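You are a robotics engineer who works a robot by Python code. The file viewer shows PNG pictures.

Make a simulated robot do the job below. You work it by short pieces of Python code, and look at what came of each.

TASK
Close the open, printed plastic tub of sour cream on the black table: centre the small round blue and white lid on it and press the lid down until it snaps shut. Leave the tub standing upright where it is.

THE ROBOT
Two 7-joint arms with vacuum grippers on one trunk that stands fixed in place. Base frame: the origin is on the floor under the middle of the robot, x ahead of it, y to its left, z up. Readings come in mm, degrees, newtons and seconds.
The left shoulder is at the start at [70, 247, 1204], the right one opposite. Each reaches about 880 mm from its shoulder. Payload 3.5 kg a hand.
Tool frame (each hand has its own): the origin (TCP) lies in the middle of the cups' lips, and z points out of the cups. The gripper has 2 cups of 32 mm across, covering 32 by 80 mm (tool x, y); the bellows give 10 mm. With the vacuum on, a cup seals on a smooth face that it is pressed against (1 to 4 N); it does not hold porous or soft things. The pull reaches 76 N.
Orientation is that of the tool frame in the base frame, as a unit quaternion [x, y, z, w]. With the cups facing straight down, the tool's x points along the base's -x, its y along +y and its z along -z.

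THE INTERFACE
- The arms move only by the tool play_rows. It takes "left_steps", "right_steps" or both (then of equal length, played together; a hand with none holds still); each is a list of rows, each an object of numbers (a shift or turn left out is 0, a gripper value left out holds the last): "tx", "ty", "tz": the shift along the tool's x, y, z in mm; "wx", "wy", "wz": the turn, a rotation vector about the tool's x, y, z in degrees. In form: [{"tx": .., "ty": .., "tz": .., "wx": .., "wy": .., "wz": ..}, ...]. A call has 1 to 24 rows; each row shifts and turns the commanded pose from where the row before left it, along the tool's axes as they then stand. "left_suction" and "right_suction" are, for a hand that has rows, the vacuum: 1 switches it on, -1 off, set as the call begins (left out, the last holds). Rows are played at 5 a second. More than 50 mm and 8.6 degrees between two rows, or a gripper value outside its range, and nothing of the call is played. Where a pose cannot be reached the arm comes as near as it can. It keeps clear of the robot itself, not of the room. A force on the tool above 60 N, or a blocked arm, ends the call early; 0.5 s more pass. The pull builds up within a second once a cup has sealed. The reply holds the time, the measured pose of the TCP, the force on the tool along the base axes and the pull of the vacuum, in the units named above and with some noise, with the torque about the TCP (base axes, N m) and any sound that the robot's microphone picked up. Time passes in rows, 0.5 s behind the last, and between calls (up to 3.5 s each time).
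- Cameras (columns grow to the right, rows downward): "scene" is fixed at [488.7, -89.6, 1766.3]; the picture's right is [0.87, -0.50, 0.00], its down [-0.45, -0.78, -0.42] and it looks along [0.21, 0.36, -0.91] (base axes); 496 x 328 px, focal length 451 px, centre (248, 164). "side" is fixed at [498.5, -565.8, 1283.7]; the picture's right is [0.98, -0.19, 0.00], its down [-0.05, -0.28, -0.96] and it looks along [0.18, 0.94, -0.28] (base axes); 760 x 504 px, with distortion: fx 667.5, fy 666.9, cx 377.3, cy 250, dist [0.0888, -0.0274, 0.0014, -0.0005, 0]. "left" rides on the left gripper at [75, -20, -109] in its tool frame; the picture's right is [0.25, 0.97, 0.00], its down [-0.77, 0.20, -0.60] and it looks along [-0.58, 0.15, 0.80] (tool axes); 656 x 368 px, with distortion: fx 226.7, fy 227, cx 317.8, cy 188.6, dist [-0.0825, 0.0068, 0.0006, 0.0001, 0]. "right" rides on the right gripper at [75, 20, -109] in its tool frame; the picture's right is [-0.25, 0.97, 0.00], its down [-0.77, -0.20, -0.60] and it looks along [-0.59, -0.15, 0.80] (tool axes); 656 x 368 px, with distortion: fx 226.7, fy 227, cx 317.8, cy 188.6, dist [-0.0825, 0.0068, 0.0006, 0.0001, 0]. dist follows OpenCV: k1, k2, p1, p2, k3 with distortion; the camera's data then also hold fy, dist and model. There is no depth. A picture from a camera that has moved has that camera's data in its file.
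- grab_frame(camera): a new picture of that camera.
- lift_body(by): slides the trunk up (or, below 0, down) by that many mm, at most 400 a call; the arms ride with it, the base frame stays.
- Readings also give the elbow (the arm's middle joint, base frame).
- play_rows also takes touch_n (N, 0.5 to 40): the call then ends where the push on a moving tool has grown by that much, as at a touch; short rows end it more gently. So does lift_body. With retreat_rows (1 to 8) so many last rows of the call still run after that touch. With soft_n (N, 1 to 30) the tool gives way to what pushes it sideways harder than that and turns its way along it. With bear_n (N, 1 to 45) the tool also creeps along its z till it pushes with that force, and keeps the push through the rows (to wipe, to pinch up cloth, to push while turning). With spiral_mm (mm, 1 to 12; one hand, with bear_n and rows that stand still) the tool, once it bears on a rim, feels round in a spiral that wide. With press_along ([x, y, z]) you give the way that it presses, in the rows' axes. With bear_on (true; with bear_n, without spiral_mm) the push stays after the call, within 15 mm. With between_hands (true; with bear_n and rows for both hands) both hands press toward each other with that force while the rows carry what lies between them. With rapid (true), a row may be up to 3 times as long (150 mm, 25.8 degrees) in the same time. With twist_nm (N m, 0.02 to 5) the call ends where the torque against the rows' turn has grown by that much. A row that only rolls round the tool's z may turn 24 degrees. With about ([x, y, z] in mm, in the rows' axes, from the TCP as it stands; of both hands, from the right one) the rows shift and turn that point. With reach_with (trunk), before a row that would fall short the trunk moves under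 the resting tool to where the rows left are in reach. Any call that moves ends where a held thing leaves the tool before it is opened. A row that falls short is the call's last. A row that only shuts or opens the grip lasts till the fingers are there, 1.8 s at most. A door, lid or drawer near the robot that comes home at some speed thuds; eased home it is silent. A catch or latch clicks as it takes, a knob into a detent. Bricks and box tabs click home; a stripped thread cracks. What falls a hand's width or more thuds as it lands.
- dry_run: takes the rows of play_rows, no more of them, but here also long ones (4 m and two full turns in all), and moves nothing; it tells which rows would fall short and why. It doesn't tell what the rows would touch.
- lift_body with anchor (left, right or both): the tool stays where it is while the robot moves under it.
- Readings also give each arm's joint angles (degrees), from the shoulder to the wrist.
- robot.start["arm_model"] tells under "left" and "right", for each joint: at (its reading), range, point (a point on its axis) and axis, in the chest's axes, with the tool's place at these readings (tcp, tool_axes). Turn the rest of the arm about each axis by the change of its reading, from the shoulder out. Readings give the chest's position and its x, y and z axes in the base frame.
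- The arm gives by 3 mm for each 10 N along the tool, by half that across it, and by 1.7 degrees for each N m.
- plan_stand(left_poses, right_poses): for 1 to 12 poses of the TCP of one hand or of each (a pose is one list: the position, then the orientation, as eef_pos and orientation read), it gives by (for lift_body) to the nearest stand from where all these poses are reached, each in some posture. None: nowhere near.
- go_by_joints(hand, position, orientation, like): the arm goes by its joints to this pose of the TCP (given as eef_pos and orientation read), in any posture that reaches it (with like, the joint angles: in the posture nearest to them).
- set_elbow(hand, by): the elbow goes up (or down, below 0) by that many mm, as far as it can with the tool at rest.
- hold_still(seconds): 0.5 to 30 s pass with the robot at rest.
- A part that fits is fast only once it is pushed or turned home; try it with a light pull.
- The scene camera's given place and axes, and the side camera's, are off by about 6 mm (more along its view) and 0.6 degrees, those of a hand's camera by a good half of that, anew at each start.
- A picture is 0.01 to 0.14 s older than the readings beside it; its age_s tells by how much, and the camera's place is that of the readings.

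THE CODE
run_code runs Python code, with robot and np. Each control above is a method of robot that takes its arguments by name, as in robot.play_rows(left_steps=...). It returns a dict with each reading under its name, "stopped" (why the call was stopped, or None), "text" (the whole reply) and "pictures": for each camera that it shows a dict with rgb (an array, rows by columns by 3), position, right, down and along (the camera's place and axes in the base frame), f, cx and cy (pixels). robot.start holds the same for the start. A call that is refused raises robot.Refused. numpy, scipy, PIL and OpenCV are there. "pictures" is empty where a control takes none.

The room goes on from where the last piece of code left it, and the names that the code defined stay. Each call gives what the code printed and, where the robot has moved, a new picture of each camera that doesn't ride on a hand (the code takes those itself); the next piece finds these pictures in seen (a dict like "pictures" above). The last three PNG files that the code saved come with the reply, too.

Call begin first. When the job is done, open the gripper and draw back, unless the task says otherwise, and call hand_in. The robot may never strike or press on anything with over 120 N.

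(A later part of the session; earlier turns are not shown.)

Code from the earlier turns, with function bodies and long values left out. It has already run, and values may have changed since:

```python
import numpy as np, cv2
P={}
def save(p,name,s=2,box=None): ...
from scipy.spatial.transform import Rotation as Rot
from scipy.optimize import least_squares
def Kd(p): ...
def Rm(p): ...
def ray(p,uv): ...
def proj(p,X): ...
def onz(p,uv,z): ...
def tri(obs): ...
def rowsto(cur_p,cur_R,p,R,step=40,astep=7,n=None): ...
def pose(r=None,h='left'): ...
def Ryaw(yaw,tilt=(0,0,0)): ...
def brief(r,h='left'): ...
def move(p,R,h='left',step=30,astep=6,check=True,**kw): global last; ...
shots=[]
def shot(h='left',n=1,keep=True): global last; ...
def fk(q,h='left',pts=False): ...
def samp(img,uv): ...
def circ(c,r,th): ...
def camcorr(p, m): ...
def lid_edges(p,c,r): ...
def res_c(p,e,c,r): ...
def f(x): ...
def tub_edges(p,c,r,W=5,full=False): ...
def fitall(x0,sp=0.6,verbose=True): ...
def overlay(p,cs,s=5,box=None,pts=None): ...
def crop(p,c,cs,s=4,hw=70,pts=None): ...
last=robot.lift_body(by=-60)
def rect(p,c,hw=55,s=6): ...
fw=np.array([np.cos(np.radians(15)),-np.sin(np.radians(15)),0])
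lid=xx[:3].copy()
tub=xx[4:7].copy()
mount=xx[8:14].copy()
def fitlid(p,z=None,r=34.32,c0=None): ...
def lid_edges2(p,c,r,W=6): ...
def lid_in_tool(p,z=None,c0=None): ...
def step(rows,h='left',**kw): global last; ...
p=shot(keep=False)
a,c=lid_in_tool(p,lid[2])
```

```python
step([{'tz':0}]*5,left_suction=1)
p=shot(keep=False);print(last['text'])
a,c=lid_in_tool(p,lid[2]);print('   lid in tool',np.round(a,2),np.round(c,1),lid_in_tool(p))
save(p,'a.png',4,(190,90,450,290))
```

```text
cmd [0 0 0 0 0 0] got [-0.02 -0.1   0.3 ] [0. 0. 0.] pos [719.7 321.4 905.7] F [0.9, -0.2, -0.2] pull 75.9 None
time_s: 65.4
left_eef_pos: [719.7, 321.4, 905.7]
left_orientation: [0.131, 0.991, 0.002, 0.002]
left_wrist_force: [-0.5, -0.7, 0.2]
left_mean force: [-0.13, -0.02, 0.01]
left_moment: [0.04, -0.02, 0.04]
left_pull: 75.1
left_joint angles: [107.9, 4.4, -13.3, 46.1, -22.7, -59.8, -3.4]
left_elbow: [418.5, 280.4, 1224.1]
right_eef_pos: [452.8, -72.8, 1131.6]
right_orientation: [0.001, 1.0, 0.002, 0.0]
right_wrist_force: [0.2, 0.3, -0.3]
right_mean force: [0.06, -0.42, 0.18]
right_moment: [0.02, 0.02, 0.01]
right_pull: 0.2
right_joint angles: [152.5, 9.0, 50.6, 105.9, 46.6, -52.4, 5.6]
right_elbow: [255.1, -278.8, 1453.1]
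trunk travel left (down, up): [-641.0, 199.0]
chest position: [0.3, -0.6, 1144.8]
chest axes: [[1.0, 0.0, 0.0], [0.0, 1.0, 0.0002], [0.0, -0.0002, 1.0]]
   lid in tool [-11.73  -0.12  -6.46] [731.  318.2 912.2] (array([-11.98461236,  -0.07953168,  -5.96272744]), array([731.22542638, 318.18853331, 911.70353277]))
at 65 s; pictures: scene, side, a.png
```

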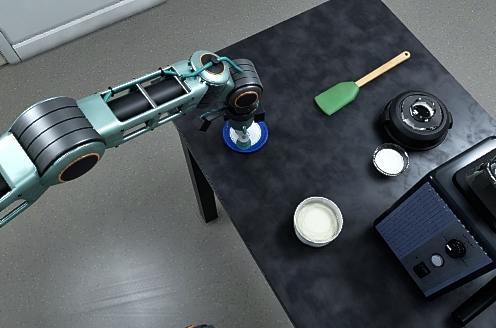

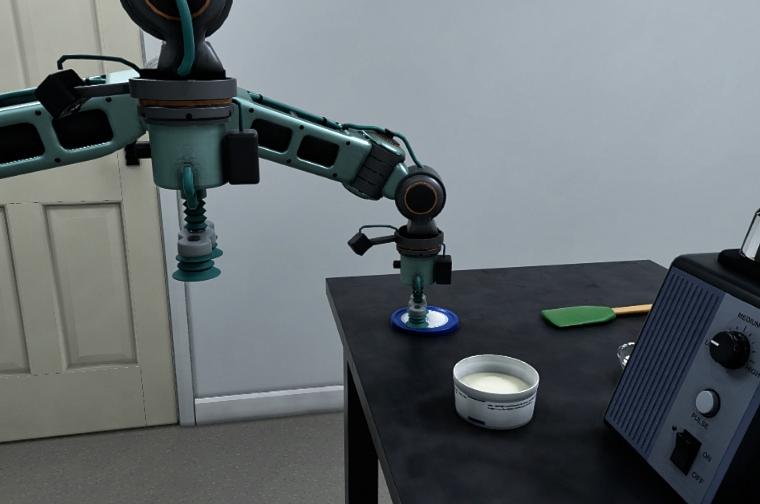

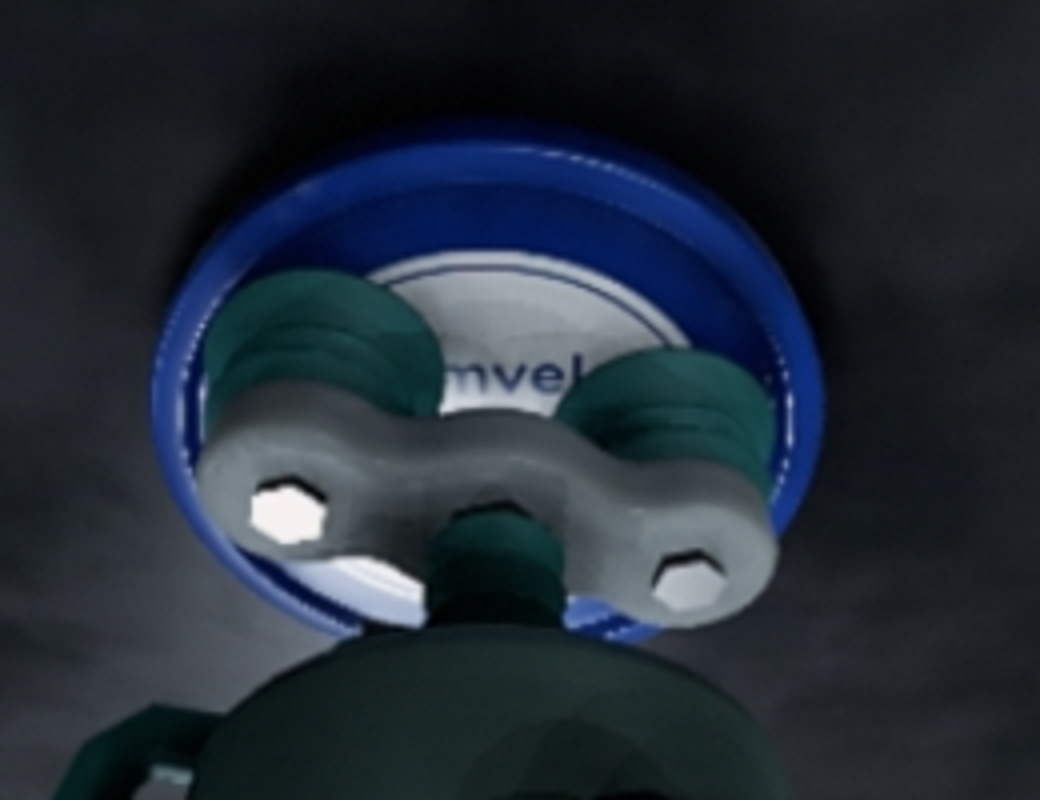

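```python
p_grip=p;Rlev=p['R'];off0=lid_in_tool(p,lid[2])[0]
step([{'tz':-2}]*3+[{'tz':-5}]*2+[{'tz':-12}]*6)
p=shot(keep=False);brief(last)
c0=p['tcp']+p['R'].apply(off0)
print(lid_in_tool(p,c0=c0),lid_in_tool(p,z=c0[2],c0=c0),off0)
p_air=p
save(np.hstack([p_grip['rgb'][90:290,190:450],p['rgb'][90:290,190:450]]),'a.png',3)
s=robot.grab_frame(camera='side')['pictures']['side'];save(s,'b.png',6,(350,200,500,300))
```

```text
cmd [  0   0 -88   0   0   0] got [  0.48  -0.54 -88.81] [-0.02 -0.11 -0.  ] pos [718.7 320.7 994.5] F [0.8, 0.4, -0.4] pull 75.3 None
t 68.6 pos [718.8 320.7 994. ] rot [  0.23  -0.23 -15.06] F [-0.2, 0.3, 0.2] M [0.02, -0.01, -0.02] pull 74.9 stop None chest [0.2, -0.6, 1144.8] J [116.0, 4.8, -12.2, 46.9, -23.3, -67.4, -3.0]
(array([ -6.06808027,  -2.59775659, -13.97604734]), array([ 723.92186298,  316.56661803, 1007.98504594])) (array([-9.74772821, -1.42373881, -6.47042787]), array([ 727.81384801,  316.77000255, 1000.49748708])) [-11.73373347  -0.11746092  -6.4577237 ]
at 69 s; pictures: scene, side, a.png, b.png
```

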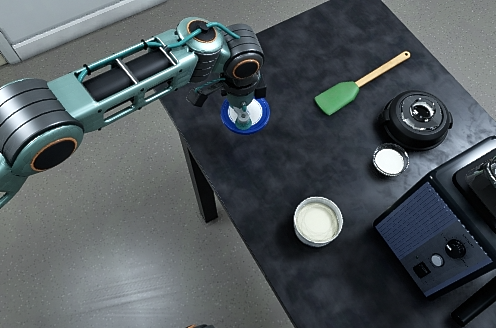

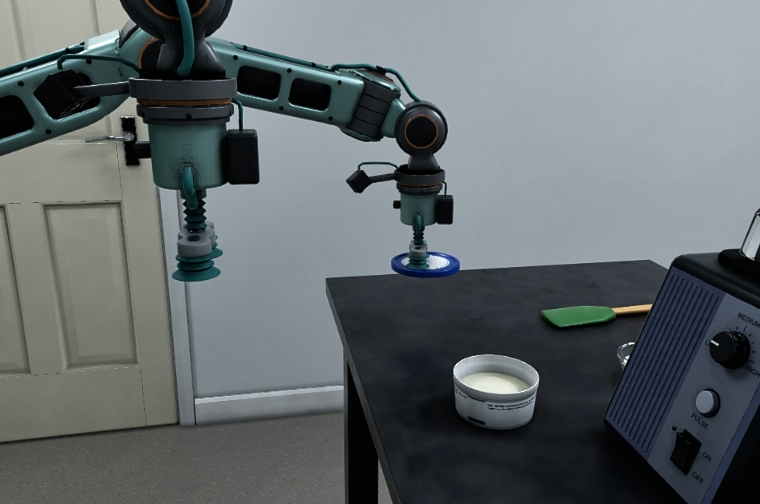

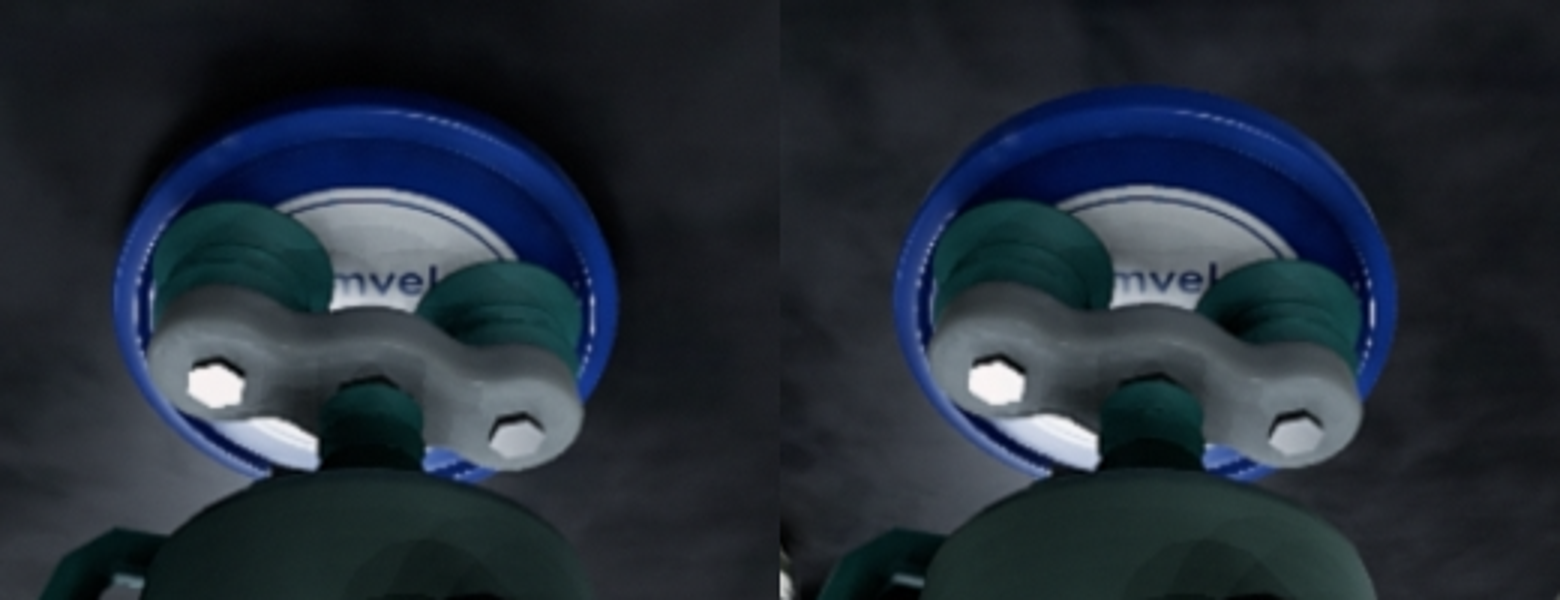

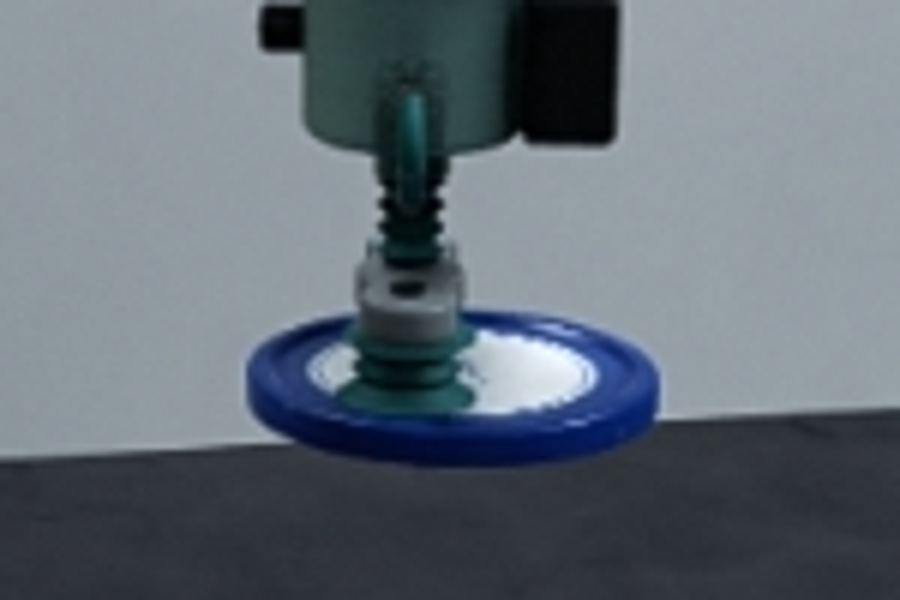

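```python
c,e,sd,q=fitlid(p_air,z=c0[2],c0=c0);print(len(e),sd)
c2,e2,sd2,q2=fitlid(p_grip,z=lid[2]);print(len(e2),sd2)
save(np.hstack([overlay(q2,[(c2,34.32,(255,0,0))],4,(215,105,410,260),e2),overlay(q,[(c0,34.32,(255,0,0))],4,(215,105,410,260),e)]),'a.png',1)
def shift(a,b,box):
    x0,y0,x1_,y1=box
    A=cv2.cvtColor(a,cv2.COLOR_RGB2GRAY).astype(np.float32);B=cv2.cvtColor(b,cv2.COLOR_RGB2GRAY).astype(np.float32)
    W=np.array([[1,0,x0],[0,1,y0]],np.float32)
    cc,W=cv2.findTransformECC(A[y0:y1,x0:x1_].copy(),B,W,cv2.MOTION_TRANSLATION,(3,200,1e-6),None,1)
    return np.round(W[:,2]-[x0,y0],2),round(cc,3)
for nm,b in dict(text=(302,176,335,190),arc=(295,148,355,170),lbolt=(248,205,276,230),far=(262,226,294,245),lrim=(222,165,240,215),rrim=(382,160,400,215)).items():
    print(nm,shift(p_grip['rgb'],p_air['rgb'],b))
```

```text
35 2.4035339093859753
42 0.15981086055239288
text (array([-0.  , -0.78]), 0.973)
arc (array([-0.18, -0.61]), 0.993)
lbolt (array([ 0.3 , -0.89]), 0.994)
far (array([ 0.1 , -0.77]), 0.992)
lrim (array([ 0.1 , -0.05]), 0.892)
rrim (array([ 0.01, -1.05]), 0.769)
at 69 s; pictures: a.png
```

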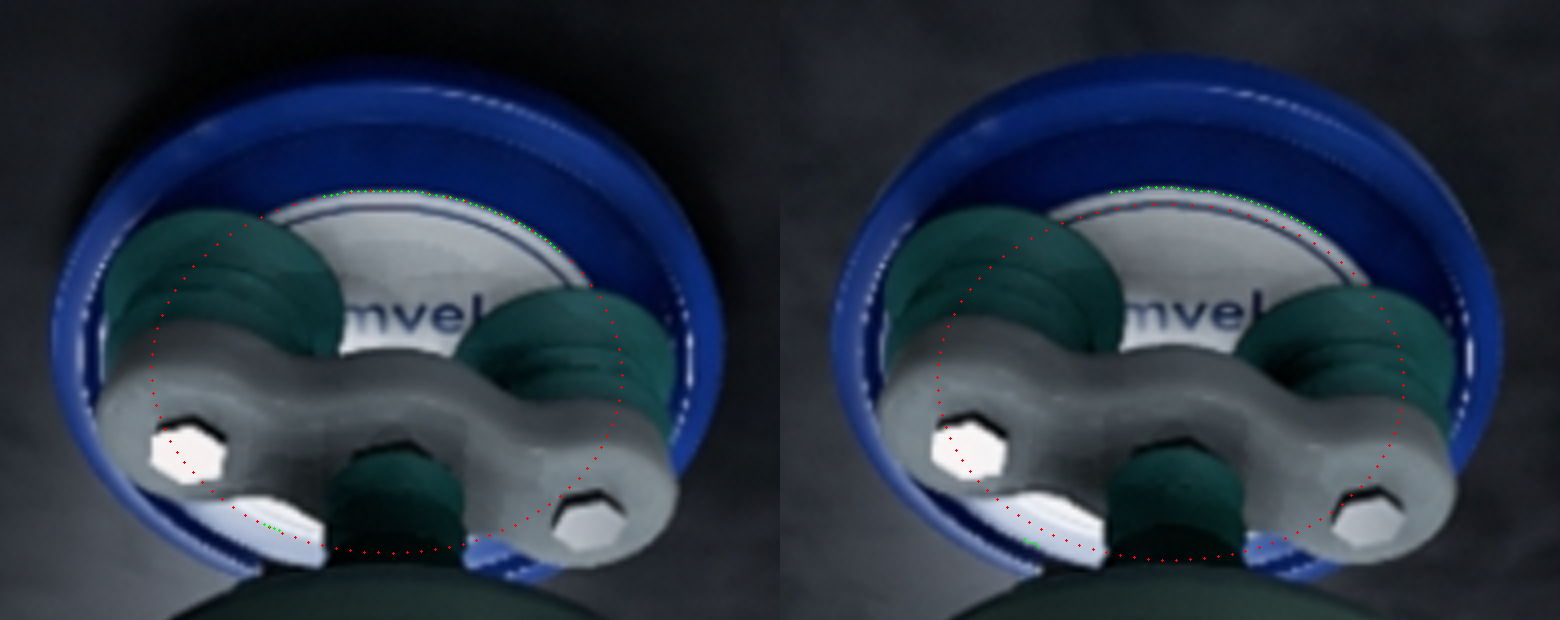

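```python
for s in shots+[p_grip,p_air]:
    print(np.round(s['R'].inv().apply(s['position']-s['tcp']),2),np.round(s['R'].inv().apply(s['along']),4),np.round(s['R'].inv().apply(s['right']),4),s['age_s'])
print(off0,c0,p_air['tcp'],proj(camcorr(p_air,mount),c0),proj(camcorr(p_grip,mount),c2),c2)
```

```text
[  76.52  -19.5  -108.75] [-0.587   0.1531  0.7949] [2.525e-01 9.675e-01 1.000e-04] 0.12
[  73.72  -19.8  -109.45] [-0.5866  0.1514  0.7956] [0.252  0.9677 0.0016] 0.121
[  74.55  -21.31 -108.46] [-0.5842  0.1515  0.7973] [0.2529 0.9675 0.0015] 0.116
[  74.57  -19.02 -108.45] [-0.5836  0.1514  0.7977] [0.2534 0.9674 0.0018] 0.127
[  74.83  -18.74 -108.49] [-0.5869  0.1541  0.7949] [0.2558 0.9667 0.0013] 0.138
[  74.92  -18.87 -107.45] [-0.5859  0.1528  0.7958] [0.2557 0.9667 0.0026] 0.13
[  73.99  -19.71 -107.26] [-0.5853  0.1543  0.7961] [ 2.548e-01  9.670e-01 -2.000e-04] 0.127
[  74.06  -18.82 -109.61] [-0.5836  0.1513  0.7978] [0.2524 0.9676 0.0014] 0.108
[  76.29  -19.95 -110.2 ] [-0.5814  0.1524  0.7992] [ 2.529e-01  9.675e-01 -5.000e-04] 0.123
[  75.07  -20.67 -109.86] [-0.5846  0.1534  0.7966] [ 2.527e-01  9.676e-01 -9.000e-04] 0.114
[  75.13  -20.3  -108.62] [-0.5833  0.1529  0.7977] [2.548e-01 9.670e-01 8.000e-04] 0.123
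[  75.02  -20.3  -110.1 ] [-0.5837  0.1554  0.797 ] [ 0.2545  0.9671 -0.0021] 0.118
[  73.37  -19.43 -108.95] [-0.5839  0.1537  0.7971] [0.2563 0.9666 0.0014] 0.13
[  72.31  -19.76 -108.41] [-0.5832  0.1523  0.798 ] [2.533e-01 9.673e-01 4.000e-04] 0.108
[  73.41  -20.51 -108.05] [-0.585   0.1535  0.7963] [2.541e-01 9.672e-01 2.000e-04] 0.131
[  75.16  -21.29 -108.16] [-0.5851  0.152   0.7966] [0.2533 0.9674 0.0014] 0.125
[-11.73373347  -0.11746092  -6.4577237 ] [ 730.07108831  317.51539269 1000.49748708] [718.8 320.7 994. ] [[312.28190569 206.97706869]] [[311.34295234 204.56607502]] [730.97108831 318.21539269 912.19748708]
at 69 s; pictures: none, as the robot has not moved
```

```python
M0=np.array([75,-20,-109.])
def tcpc(p): return np.array(p['position'])-p['R'].apply(M0)
def lid_off(p,off=np.array([-10.3,0.4,-6.3]),fixz=False):
    q=camcorr(p,mount);c0=tcpc(p)+p['R'].apply(off)
    e=lid_edges2(q,c0,34.32,W=3)
    if fixz:
        rr=least_squares(lambda x:res_c(q,e,np.r_[x,c0[2]],34.32),c0[:2],loss='soft_l1',f_scale=.2);c=np.r_[rr.x,c0[2]]
    else:
        rr=least_squares(lambda x:res_c(q,e,x,34.32),c0,loss='soft_l1',f_scale=.2);c=rr.x
    return np.round(p['R'].inv().apply(c-tcpc(p)),2),len(e),np.round(np.std(rr.fun),2)
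print(lid_off(p_grip),lid_off(p_air),lid_off(p_air,fixz=True))
off=np.array([-10.3,0.4,-6.3])
tgt=tub-Rlev.apply(off);print(tgt)
move((715,150,995),Rlev,step=20)
move((tgt[0],tgt[1],985),Rlev,step=10)
p=shot(keep=False);brief(last);print(lid_off(p),tcpc(p))
q=camcorr(p,mount)
save(overlay(q,[(tub,46.08,(255,0,0)),(tcpc(p)+p['R'].apply(off),34.32,(255,255,0))],4,(200,70,430,270)),'a.png',1)
```

```text
(array([-10.54,   0.47,  -6.66]), 48, np.float64(0.08)) (array([-10.66,   0.28,  -5.78]), 38, np.float64(0.12)) (array([-10.41,   0.19,  -6.3 ]), 38, np.float64(0.12))
[734.68117262  69.23503943 943.52074416]
t 71.0 pos [714.6 151.3 995.1] rot [  0.23  -0.23 -15.06] F [0.0, 0.4, -0.5] M [-0.03, 0.01, -0.01] pull 75.7 stop None chest [0.3, -0.4, 1144.8] J [117.4, -8.5, -3.4, 49.1, -17.5, -66.9, 7.1]
t 73.1 pos [736.3  70.6 984.3] rot [  0.23  -0.23 -15.06] F [-0.1, 0.2, -0.2] M [-0.01, 0.02, 0.0] pull 75.9 stop None chest [0.5, -0.8, 1144.8] J [103.8, -13.9, 1.5, 22.6, -9.8, -80.4, 8.5]
t 73.7 pos [736.1  71.  984.5] rot [  0.23  -0.23 -15.06] F [0.8, -0.1, -0.7] M [0.0, 0.0, -0.02] pull 75.7 stop None chest [0.3, -0.6, 1144.8] J [103.8, -13.8, 1.5, 22.7, -9.9, -80.4, 8.5]
(array([-10.37,   0.42,  -5.27]), 48, np.float64(0.1)) [735.30945409  68.19975982 984.04976632]
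at 74 s; pictures: scene, side, a.png
```

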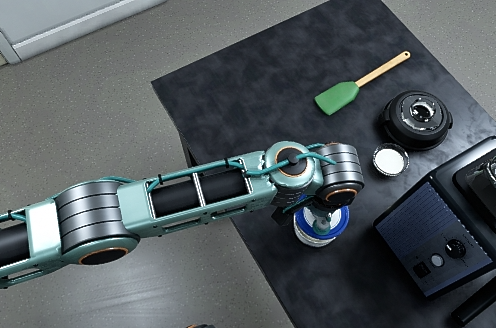

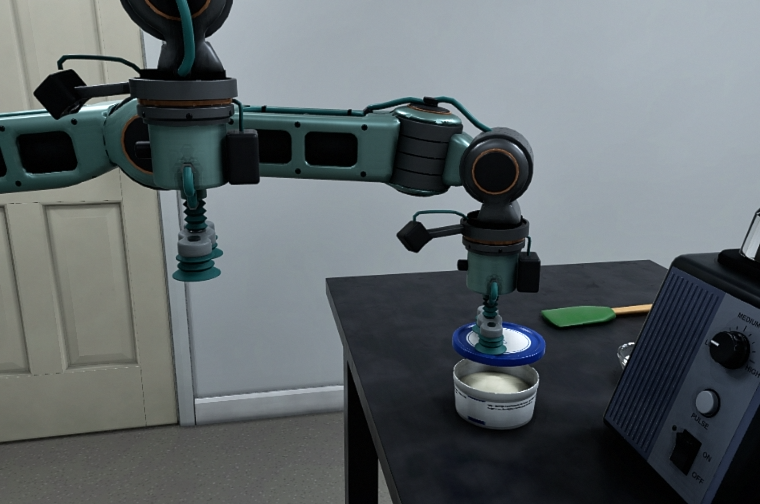

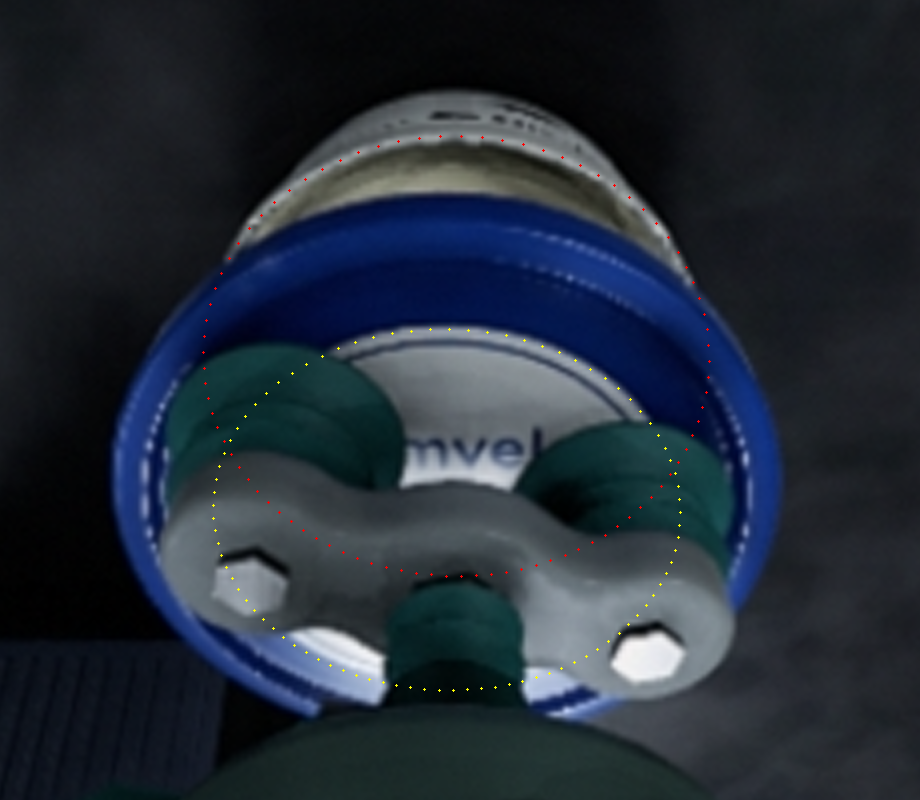

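```python
def fixcorr(p,m):
    q=dict(p);q['position']=np.array(p['position'])+m[:3];D=Rot.from_rotvec(np.radians(m[3:6]))
    for k in ['right','down','along']: q[k]=D.apply(p[k])
    return q
def pix_res(p,e,c,r,nrm=None):
    th=np.linspace(0,2*np.pi,720);X=circ([0,0,0],r,th)
    if nrm is not None: X=Rot.from_rotvec(np.radians([nrm[0],nrm[1],0])).apply(X)
    uv=proj(p,X+c);d=np.linalg.norm(e[:,None]-uv[None,:-1],axis=2);k=d.argmin(1)
    t=uv[k+1]-uv[k];t/=np.linalg.norm(t,axis=1,keepdims=True);w=e-uv[k]
    return w[:,0]*t[:,1]-w[:,1]*t[:,0]
S0=P['side']
ms=least_squares(lambda m:np.r_[(proj(fixcorr(S0,m),[lid,tub])-[[424.5,318.3],[496,373.8]]).ravel()/.3,m[:3]/6,m[3:]/.6],np.zeros(6)).x
for it in range(2):
    q=fixcorr(S0,ms);eL=lid_edges2(q,lid,34.32,W=2.5);eT=tub_edges(q,tub,46.08,W=3)
    r=least_squares(lambda m:np.r_[pix_res(fixcorr(S0,m),eL,lid,34.32)/.4*np.sqrt(20/len(eL)),pix_res(fixcorr(S0,m),eT,tub,46.08)/.3*np.sqrt(20/len(eT)),m[:3]/6,m[3:]/.6],ms,loss='soft_l1');ms=r.x
    print(len(eL),len(eT),np.round(ms,2),r.cost)
def sideview(p,name='b.png',s=8):
    S=fixcorr(robot.grab_frame(camera='side')['pictures']['side'],ms)
    c=tcpc(p)+p['R'].apply(off)
    im=overlay(S,[(tub,46.08,(255,0,0)),(c,34.32,(255,0,0)),(c+[0,0,1],48.7,(255,255,0)),(c-[0,0,7],48.7,(0,255,0))],s,(435,300,560,440))
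    save(im,name,1);return S,c
off=np.array([-10.5,0.35,-5.7])
S,c=sideview(p)
e=lid_edges2(S,c,34.32,W=2.5);print(len(e),c)
r=least_squares(lambda x:np.r_[pix_res(S,e,np.r_[x[0],c[1],x[1]],34.32,x[2:4])],[c[0],c[2],0,0],loss='soft_l1',f_scale=.3);print(r.x,np.std(r.fun))
r=least_squares(lambda x:np.r_[pix_res(fixcorr(S0,ms),eL,np.r_[x[0],lid[1],x[1]],34.32,x[2:4])],[lid[0],lid[2],0,0],loss='soft_l1',f_scale=.3);print(r.x,np.std(r.fun))
save(overlay(fixcorr(S0,ms),[(tub,46.08,(255,0,0)),(lid,34.32,(255,0,0)),(lid+[0,0,1],48.7,(255,255,0)),(lid-[0,0,7],48.7,(0,255,0))],7,(380,295,550,440)),'a.png',1)
```

```text
240 96 [-5.97  0.7   6.24 -0.19 -0.16  0.29] 4.863667490547909
240 96 [-6.18  0.71  6.58 -0.21 -0.14  0.27] 5.09542593679841
173 [745.51405784  65.78974131 989.78739415]
[ 7.45100879e+02  9.89823571e+02  1.71932216e-01 -1.91984848e-01] 0.2543009287317522
[7.30064093e+02 9.12191756e+02 1.90011816e-02 2.27027801e-02] 0.1446326321556324
at 74 s; pictures: b.png, a.png
```

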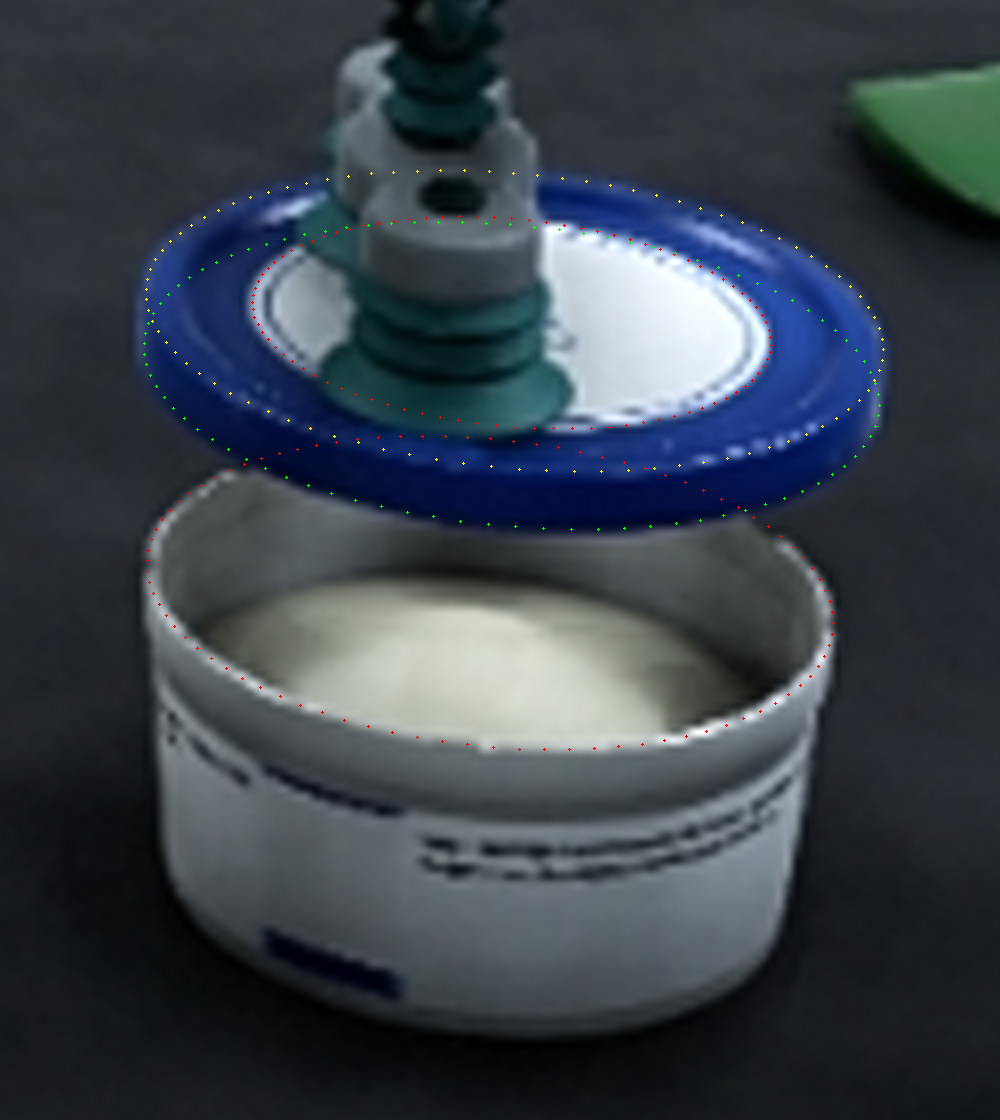

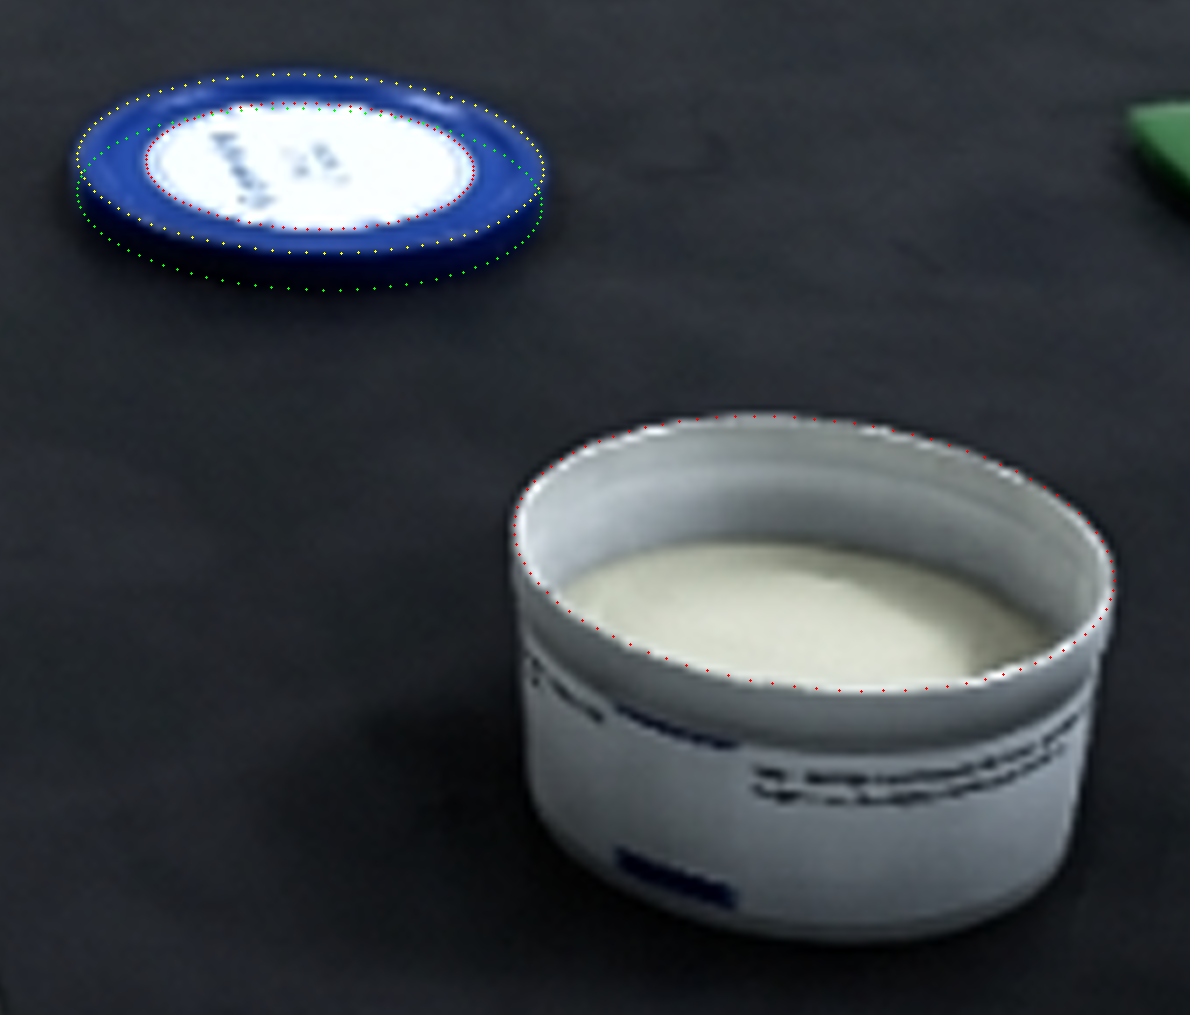

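```python
def bstep(d,n=1,**kw):
    R=pose()[1];t=R.inv().apply(np.array(d,float))/n
    return step([dict(tx=float(t[0]),ty=float(t[1]),tz=float(t[2]))]*n,**kw)
C0=P['scene']
mc=least_squares(lambda m:np.r_[(proj(fixcorr(C0,m),[lid,tub])-[[244.7,132],[318,219.2]]).ravel()/.3,m[:3]/6,m[3:]/.6],np.zeros(6)).x
for it in range(2):
    q=fixcorr(C0,mc);eLc=lid_edges2(q,lid,34.32,W=2.5);eTc=tub_edges(q,tub,46.08,W=3)
    r=least_squares(lambda m:np.r_[pix_res(fixcorr(C0,m),eLc,lid,34.32)/.4*np.sqrt(20/len(eLc)),pix_res(fixcorr(C0,m),eTc,tub,46.08)/.3*np.sqrt(20/len(eTc)),m[:3]/6,m[3:]/.6],mc,loss='soft_l1');mc=r.x
print(np.round(mc,2),r.cost)
def measure(pic=True):
    global p
    p=shot(keep=False)
    o=lid_off(p,off)[0]
    c=tcpc(p)+p['R'].apply(o)
    S=fixcorr(robot.grab_frame(camera='side')['pictures']['side'],ms)
    C=fixcorr(robot.grab_frame(camera='scene')['pictures']['scene'],mc)
    cc=c.copy()
    for it in range(2):
        e=lid_edges2(S,cc,34.32,W=2.5);ec=lid_edges2(C,cc,34.32,W=2.5)
        r=least_squares(lambda x:np.r_[pix_res(S,e,x[:3],34.32,x[3:5]),pix_res(C,ec,x[:3],34.32,x[3:5]) if len(ec) else [],(x[:3]-c)*.05],np.r_[cc,0,0],loss='soft_l1',f_scale=.3);cc=r.x[:3]
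    print('off',o,'lid-tub by wrist',np.round(c-tub,2),'by fixed cams',np.round(cc-tub,2),'tilt',np.round(r.x[3:],2),len(e),len(ec),'tcp',p['tcp'],'F',last['left_mean force'],'M',last['left_moment'])
    if pic:
        a=overlay(camcorr(p,mount),[(tub,46.08,(255,0,0))],4,(205,80,425,270))
        b=overlay(S,[(tub,46.08,(255,0,0))],7,(438,325,555,440))
        d=overlay(C,[(tub,46.08,(255,0,0)),(cc,34.32,(255,0,0))],9,(278,180,358,260))
        H=max(a.shape[0],b.shape[0],d.shape[0]);pad=lambda i:np.pad(i,((0,H-i.shape[0]),(0,0),(0,0)))
        save(np.hstack([pad(a),pad(b)]),'a.png',1);save(d,'b.png',1)
    return c,cc,S,C
measure(False)
bstep((-0.5,1.1,-17),6)
c,cc,S,C=measure()
```

```text
[ 2.08 -6.05  2.27  0.03 -0.29 -0.39] 6.0387113700824795
off [-10.37   0.44  -5.21] lid-tub by wrist [ 0.71 -0.91 39.54] by fixed cams [ 0.5  -0.76 39.96] tilt [ 0.1  -0.16] 172 107 tcp [734.7  70.4 984.3] F [0.15, -0.22, 0.38] M [-0.02, 0.03, 0.03]
cmd [ 0.83  0.86 17.    0.    0.    0.  ] got [-0.73 -0.69 15.6 ] [0. 0. 0.] pos [735.3  69.6 968.7] F [0.0, 0.6, 0.4] pull 75.3 None
off [-10.53   0.22  -5.18] lid-tub by wrist [ 0.21  0.63 24.91] by fixed cams [-2.000e-02 -3.900e-01  2.442e+01] tilt [ 0.19 -0.19] 172 113 tcp [735.2  69.5 968.8] F [0.65, -0.04, -0.11] M [-0.03, -0.02, -0.05]
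at 77 s; pictures: scene, side, a.png, b.png
```

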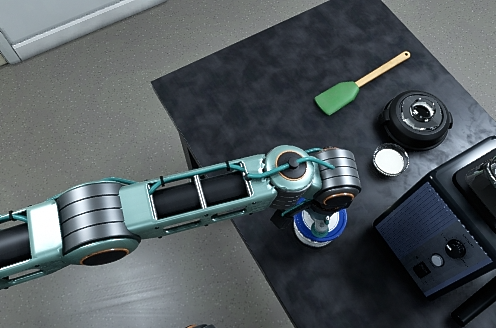

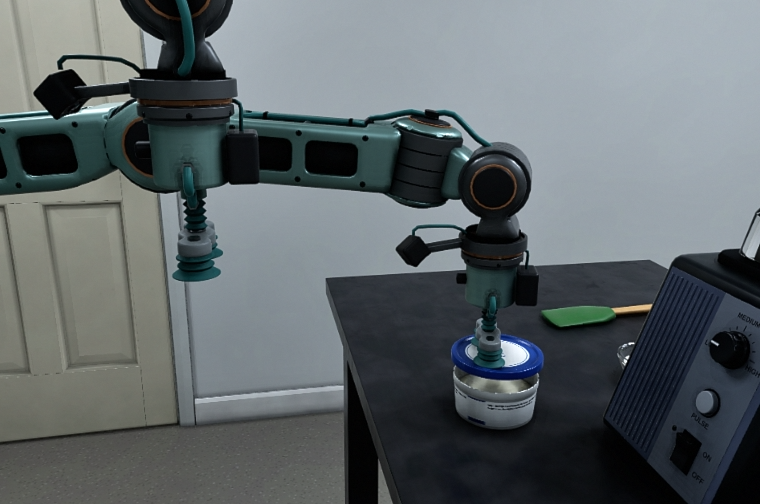

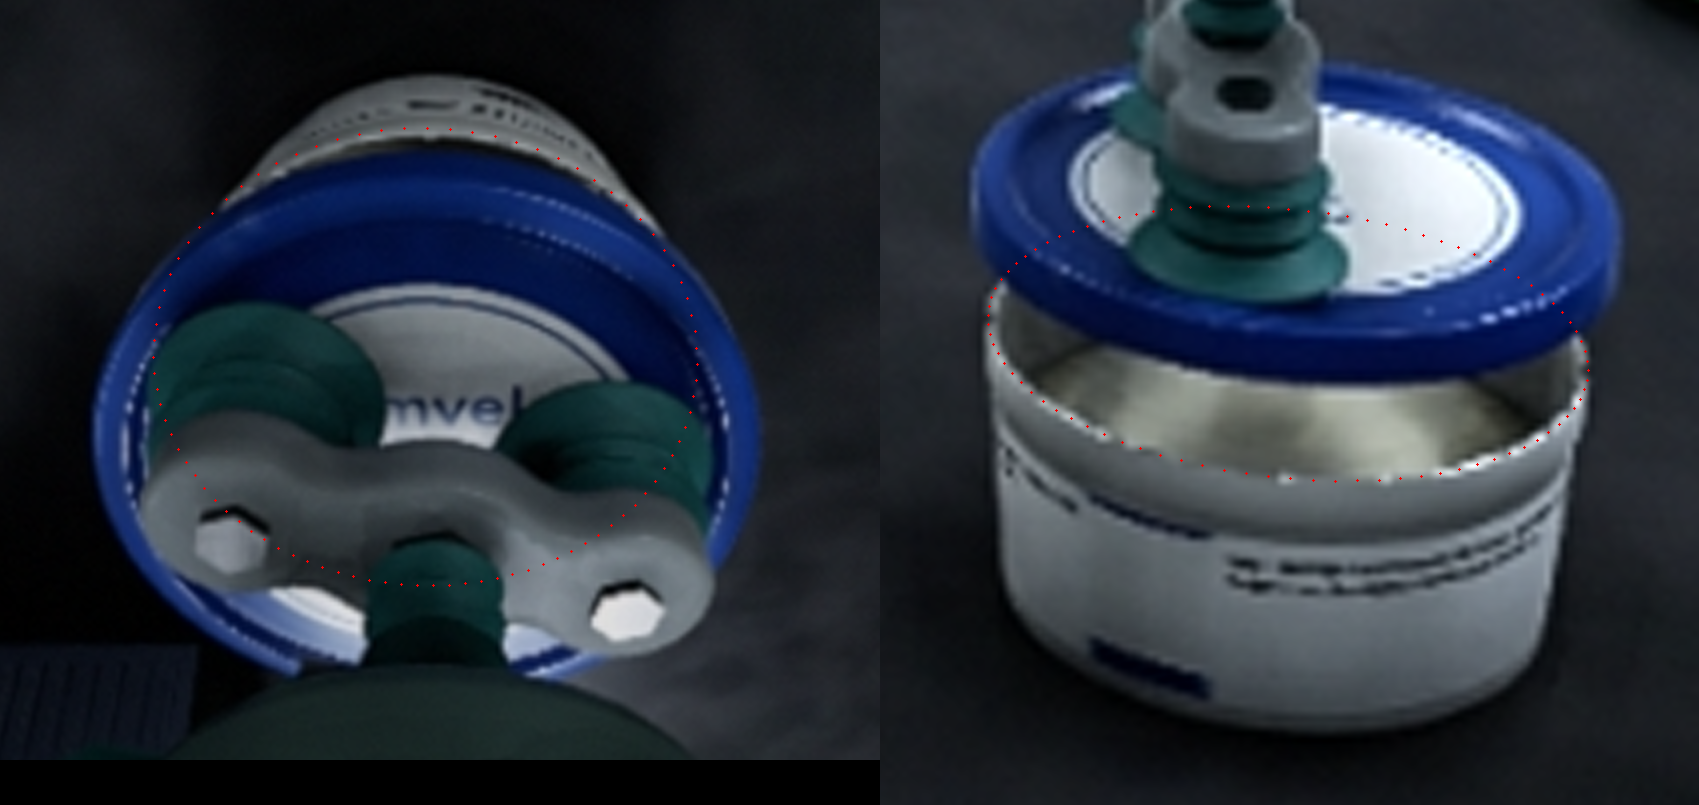

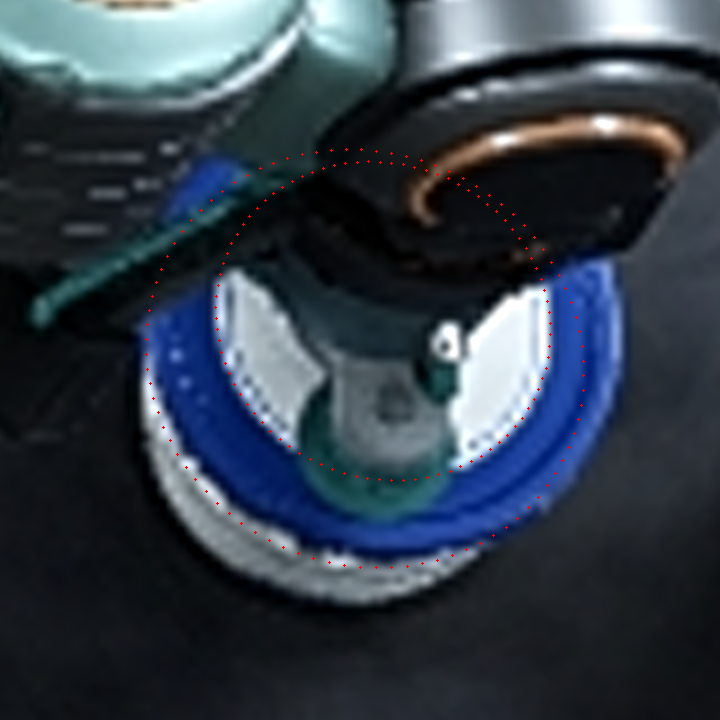

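```python
bstep((0,0.2,-14),7,touch_n=3)
c,cc,S,C=measure()
```

```text
cmd [ 0.1   0.13 14.    0.    0.    0.  ] got [ 0.03  0.26 13.3 ] [0. 0. 0.] pos [735.3  69.8 955.5] F [-0.3, -0.7, 0.1] pull 75.4 None
off [-10.32   0.21  -4.75] lid-tub by wrist [-0.09  0.68 10.78] by fixed cams [1.000e-02 5.900e-01 1.044e+01] tilt [ 0.39 -0.22] 171 115 tcp [735.2  69.8 955.8] F [0.16, -0.18, -0.15] M [-0.03, 0.02, 0.0]
at 79 s; pictures: scene, side, a.png, b.png
```

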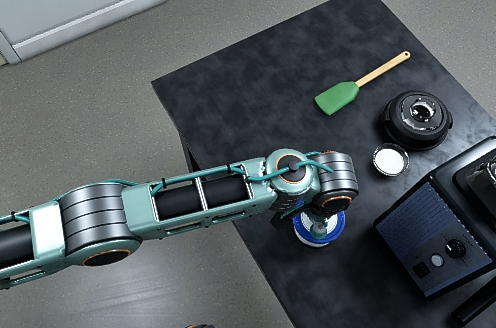

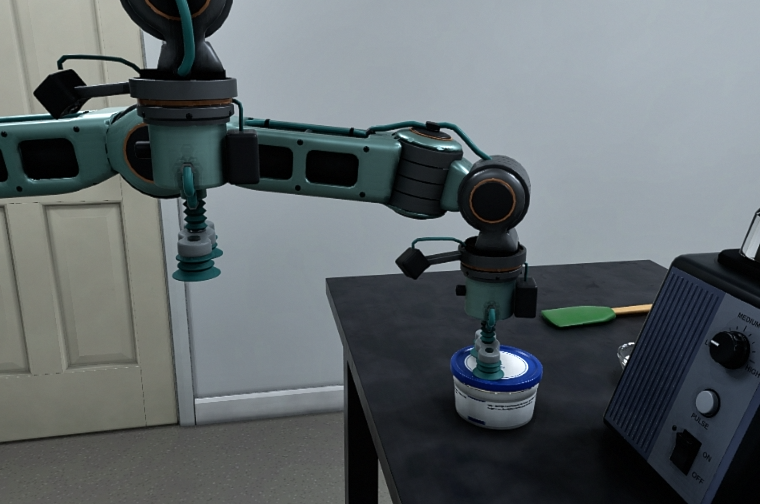

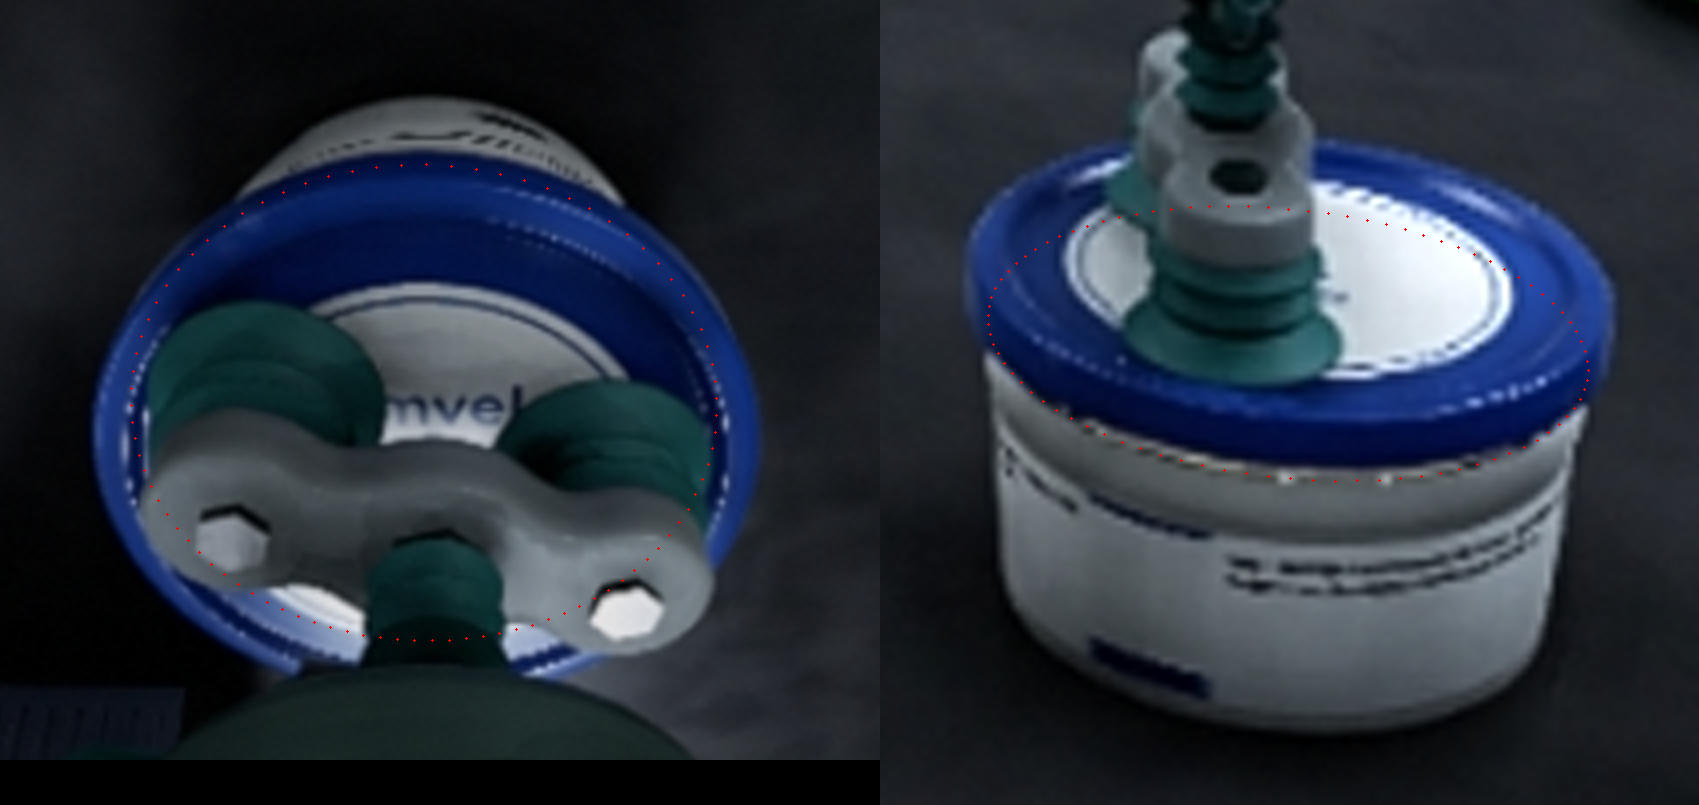

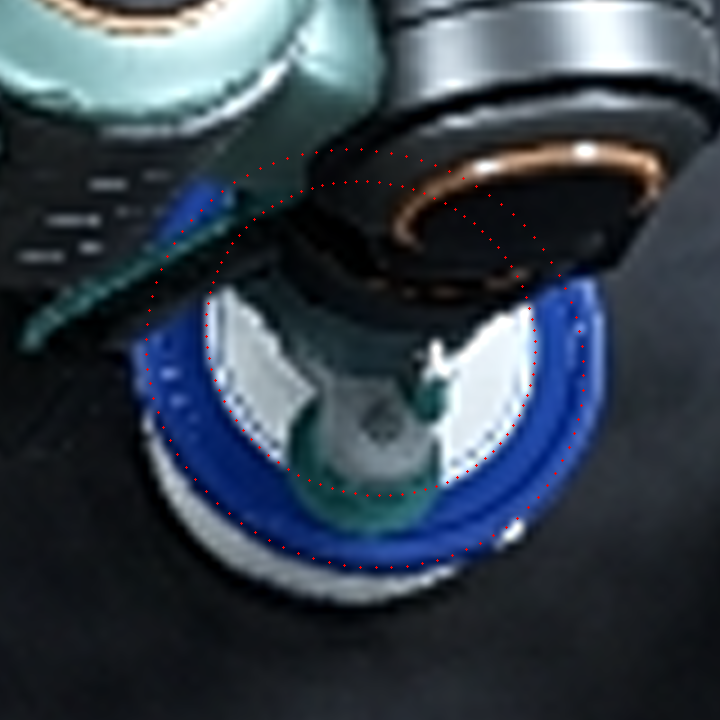

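```python
bstep((0,-0.3,0),1)
bstep((0,0,-18),18,touch_n=4)
print([l for l in last['text'].split('\n') if not l.startswith('right') and not l.startswith('chest')])
c,cc,S,C=measure()
```

```text
cmd [-0.08 -0.29 -0.    0.    0.    0.  ] got [-0.   0.  -0.1] [0. 0. 0.] pos [735.2  69.8 955.9] F [-0.3, 0.3, -0.2] pull 75.3 None
cmd [ 0.06 -0.08 18.    0.    0.    0.  ] got [ 0.03 -0.04  8.  ] [ 0.58  0.04 -0.24] pos [735.2  69.8 947.9] F [3.3, 0.7, 0.7] pull 75.4 stopped in row 12 (left hand): the force on the tool changed by as much as was asked; the commanded pose now lies on the row's line, as far along as the tool got
['time_s: 82.1', 'left_eef_pos: [735.2, 69.8, 947.9]', 'left_orientation: [0.129, 0.992, -0.003, 0.001]', 'left_wrist_force: [3.3, 0.7, 0.7]', 'left_moment: [-0.17, 0.1, 0.02]', 'left_pull: 75.4', 'left_joint angles: [101.4, -13.9, 0.8, 24.1, -9.8, -76.6, 8.4]', 'left_elbow: [415.4, 162.5, 1183.9]', "left joints allow a turn about the tool's z of: [190.0, -190.0]", 'trunk travel left (down, up): [-641.0, 199.0]', 'heard: snap', "stopped in row 12 (left hand): the force on the tool changed by as much as was asked; the commanded pose now lies on the row's line, as far along as the tool got"]
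off [-10.37   0.31  -4.78] lid-tub by wrist [0.87 1.34 1.86] by fixed cams [ 0.11 -0.17  2.06] tilt [-0.25 -0.01] 171 114 tcp [735.1  69.7 947.9] F [2.23, 0.4, 0.63] M [-0.13, 0.11, 0.02]
at 83 s; pictures: scene, side, a.png, b.png
```

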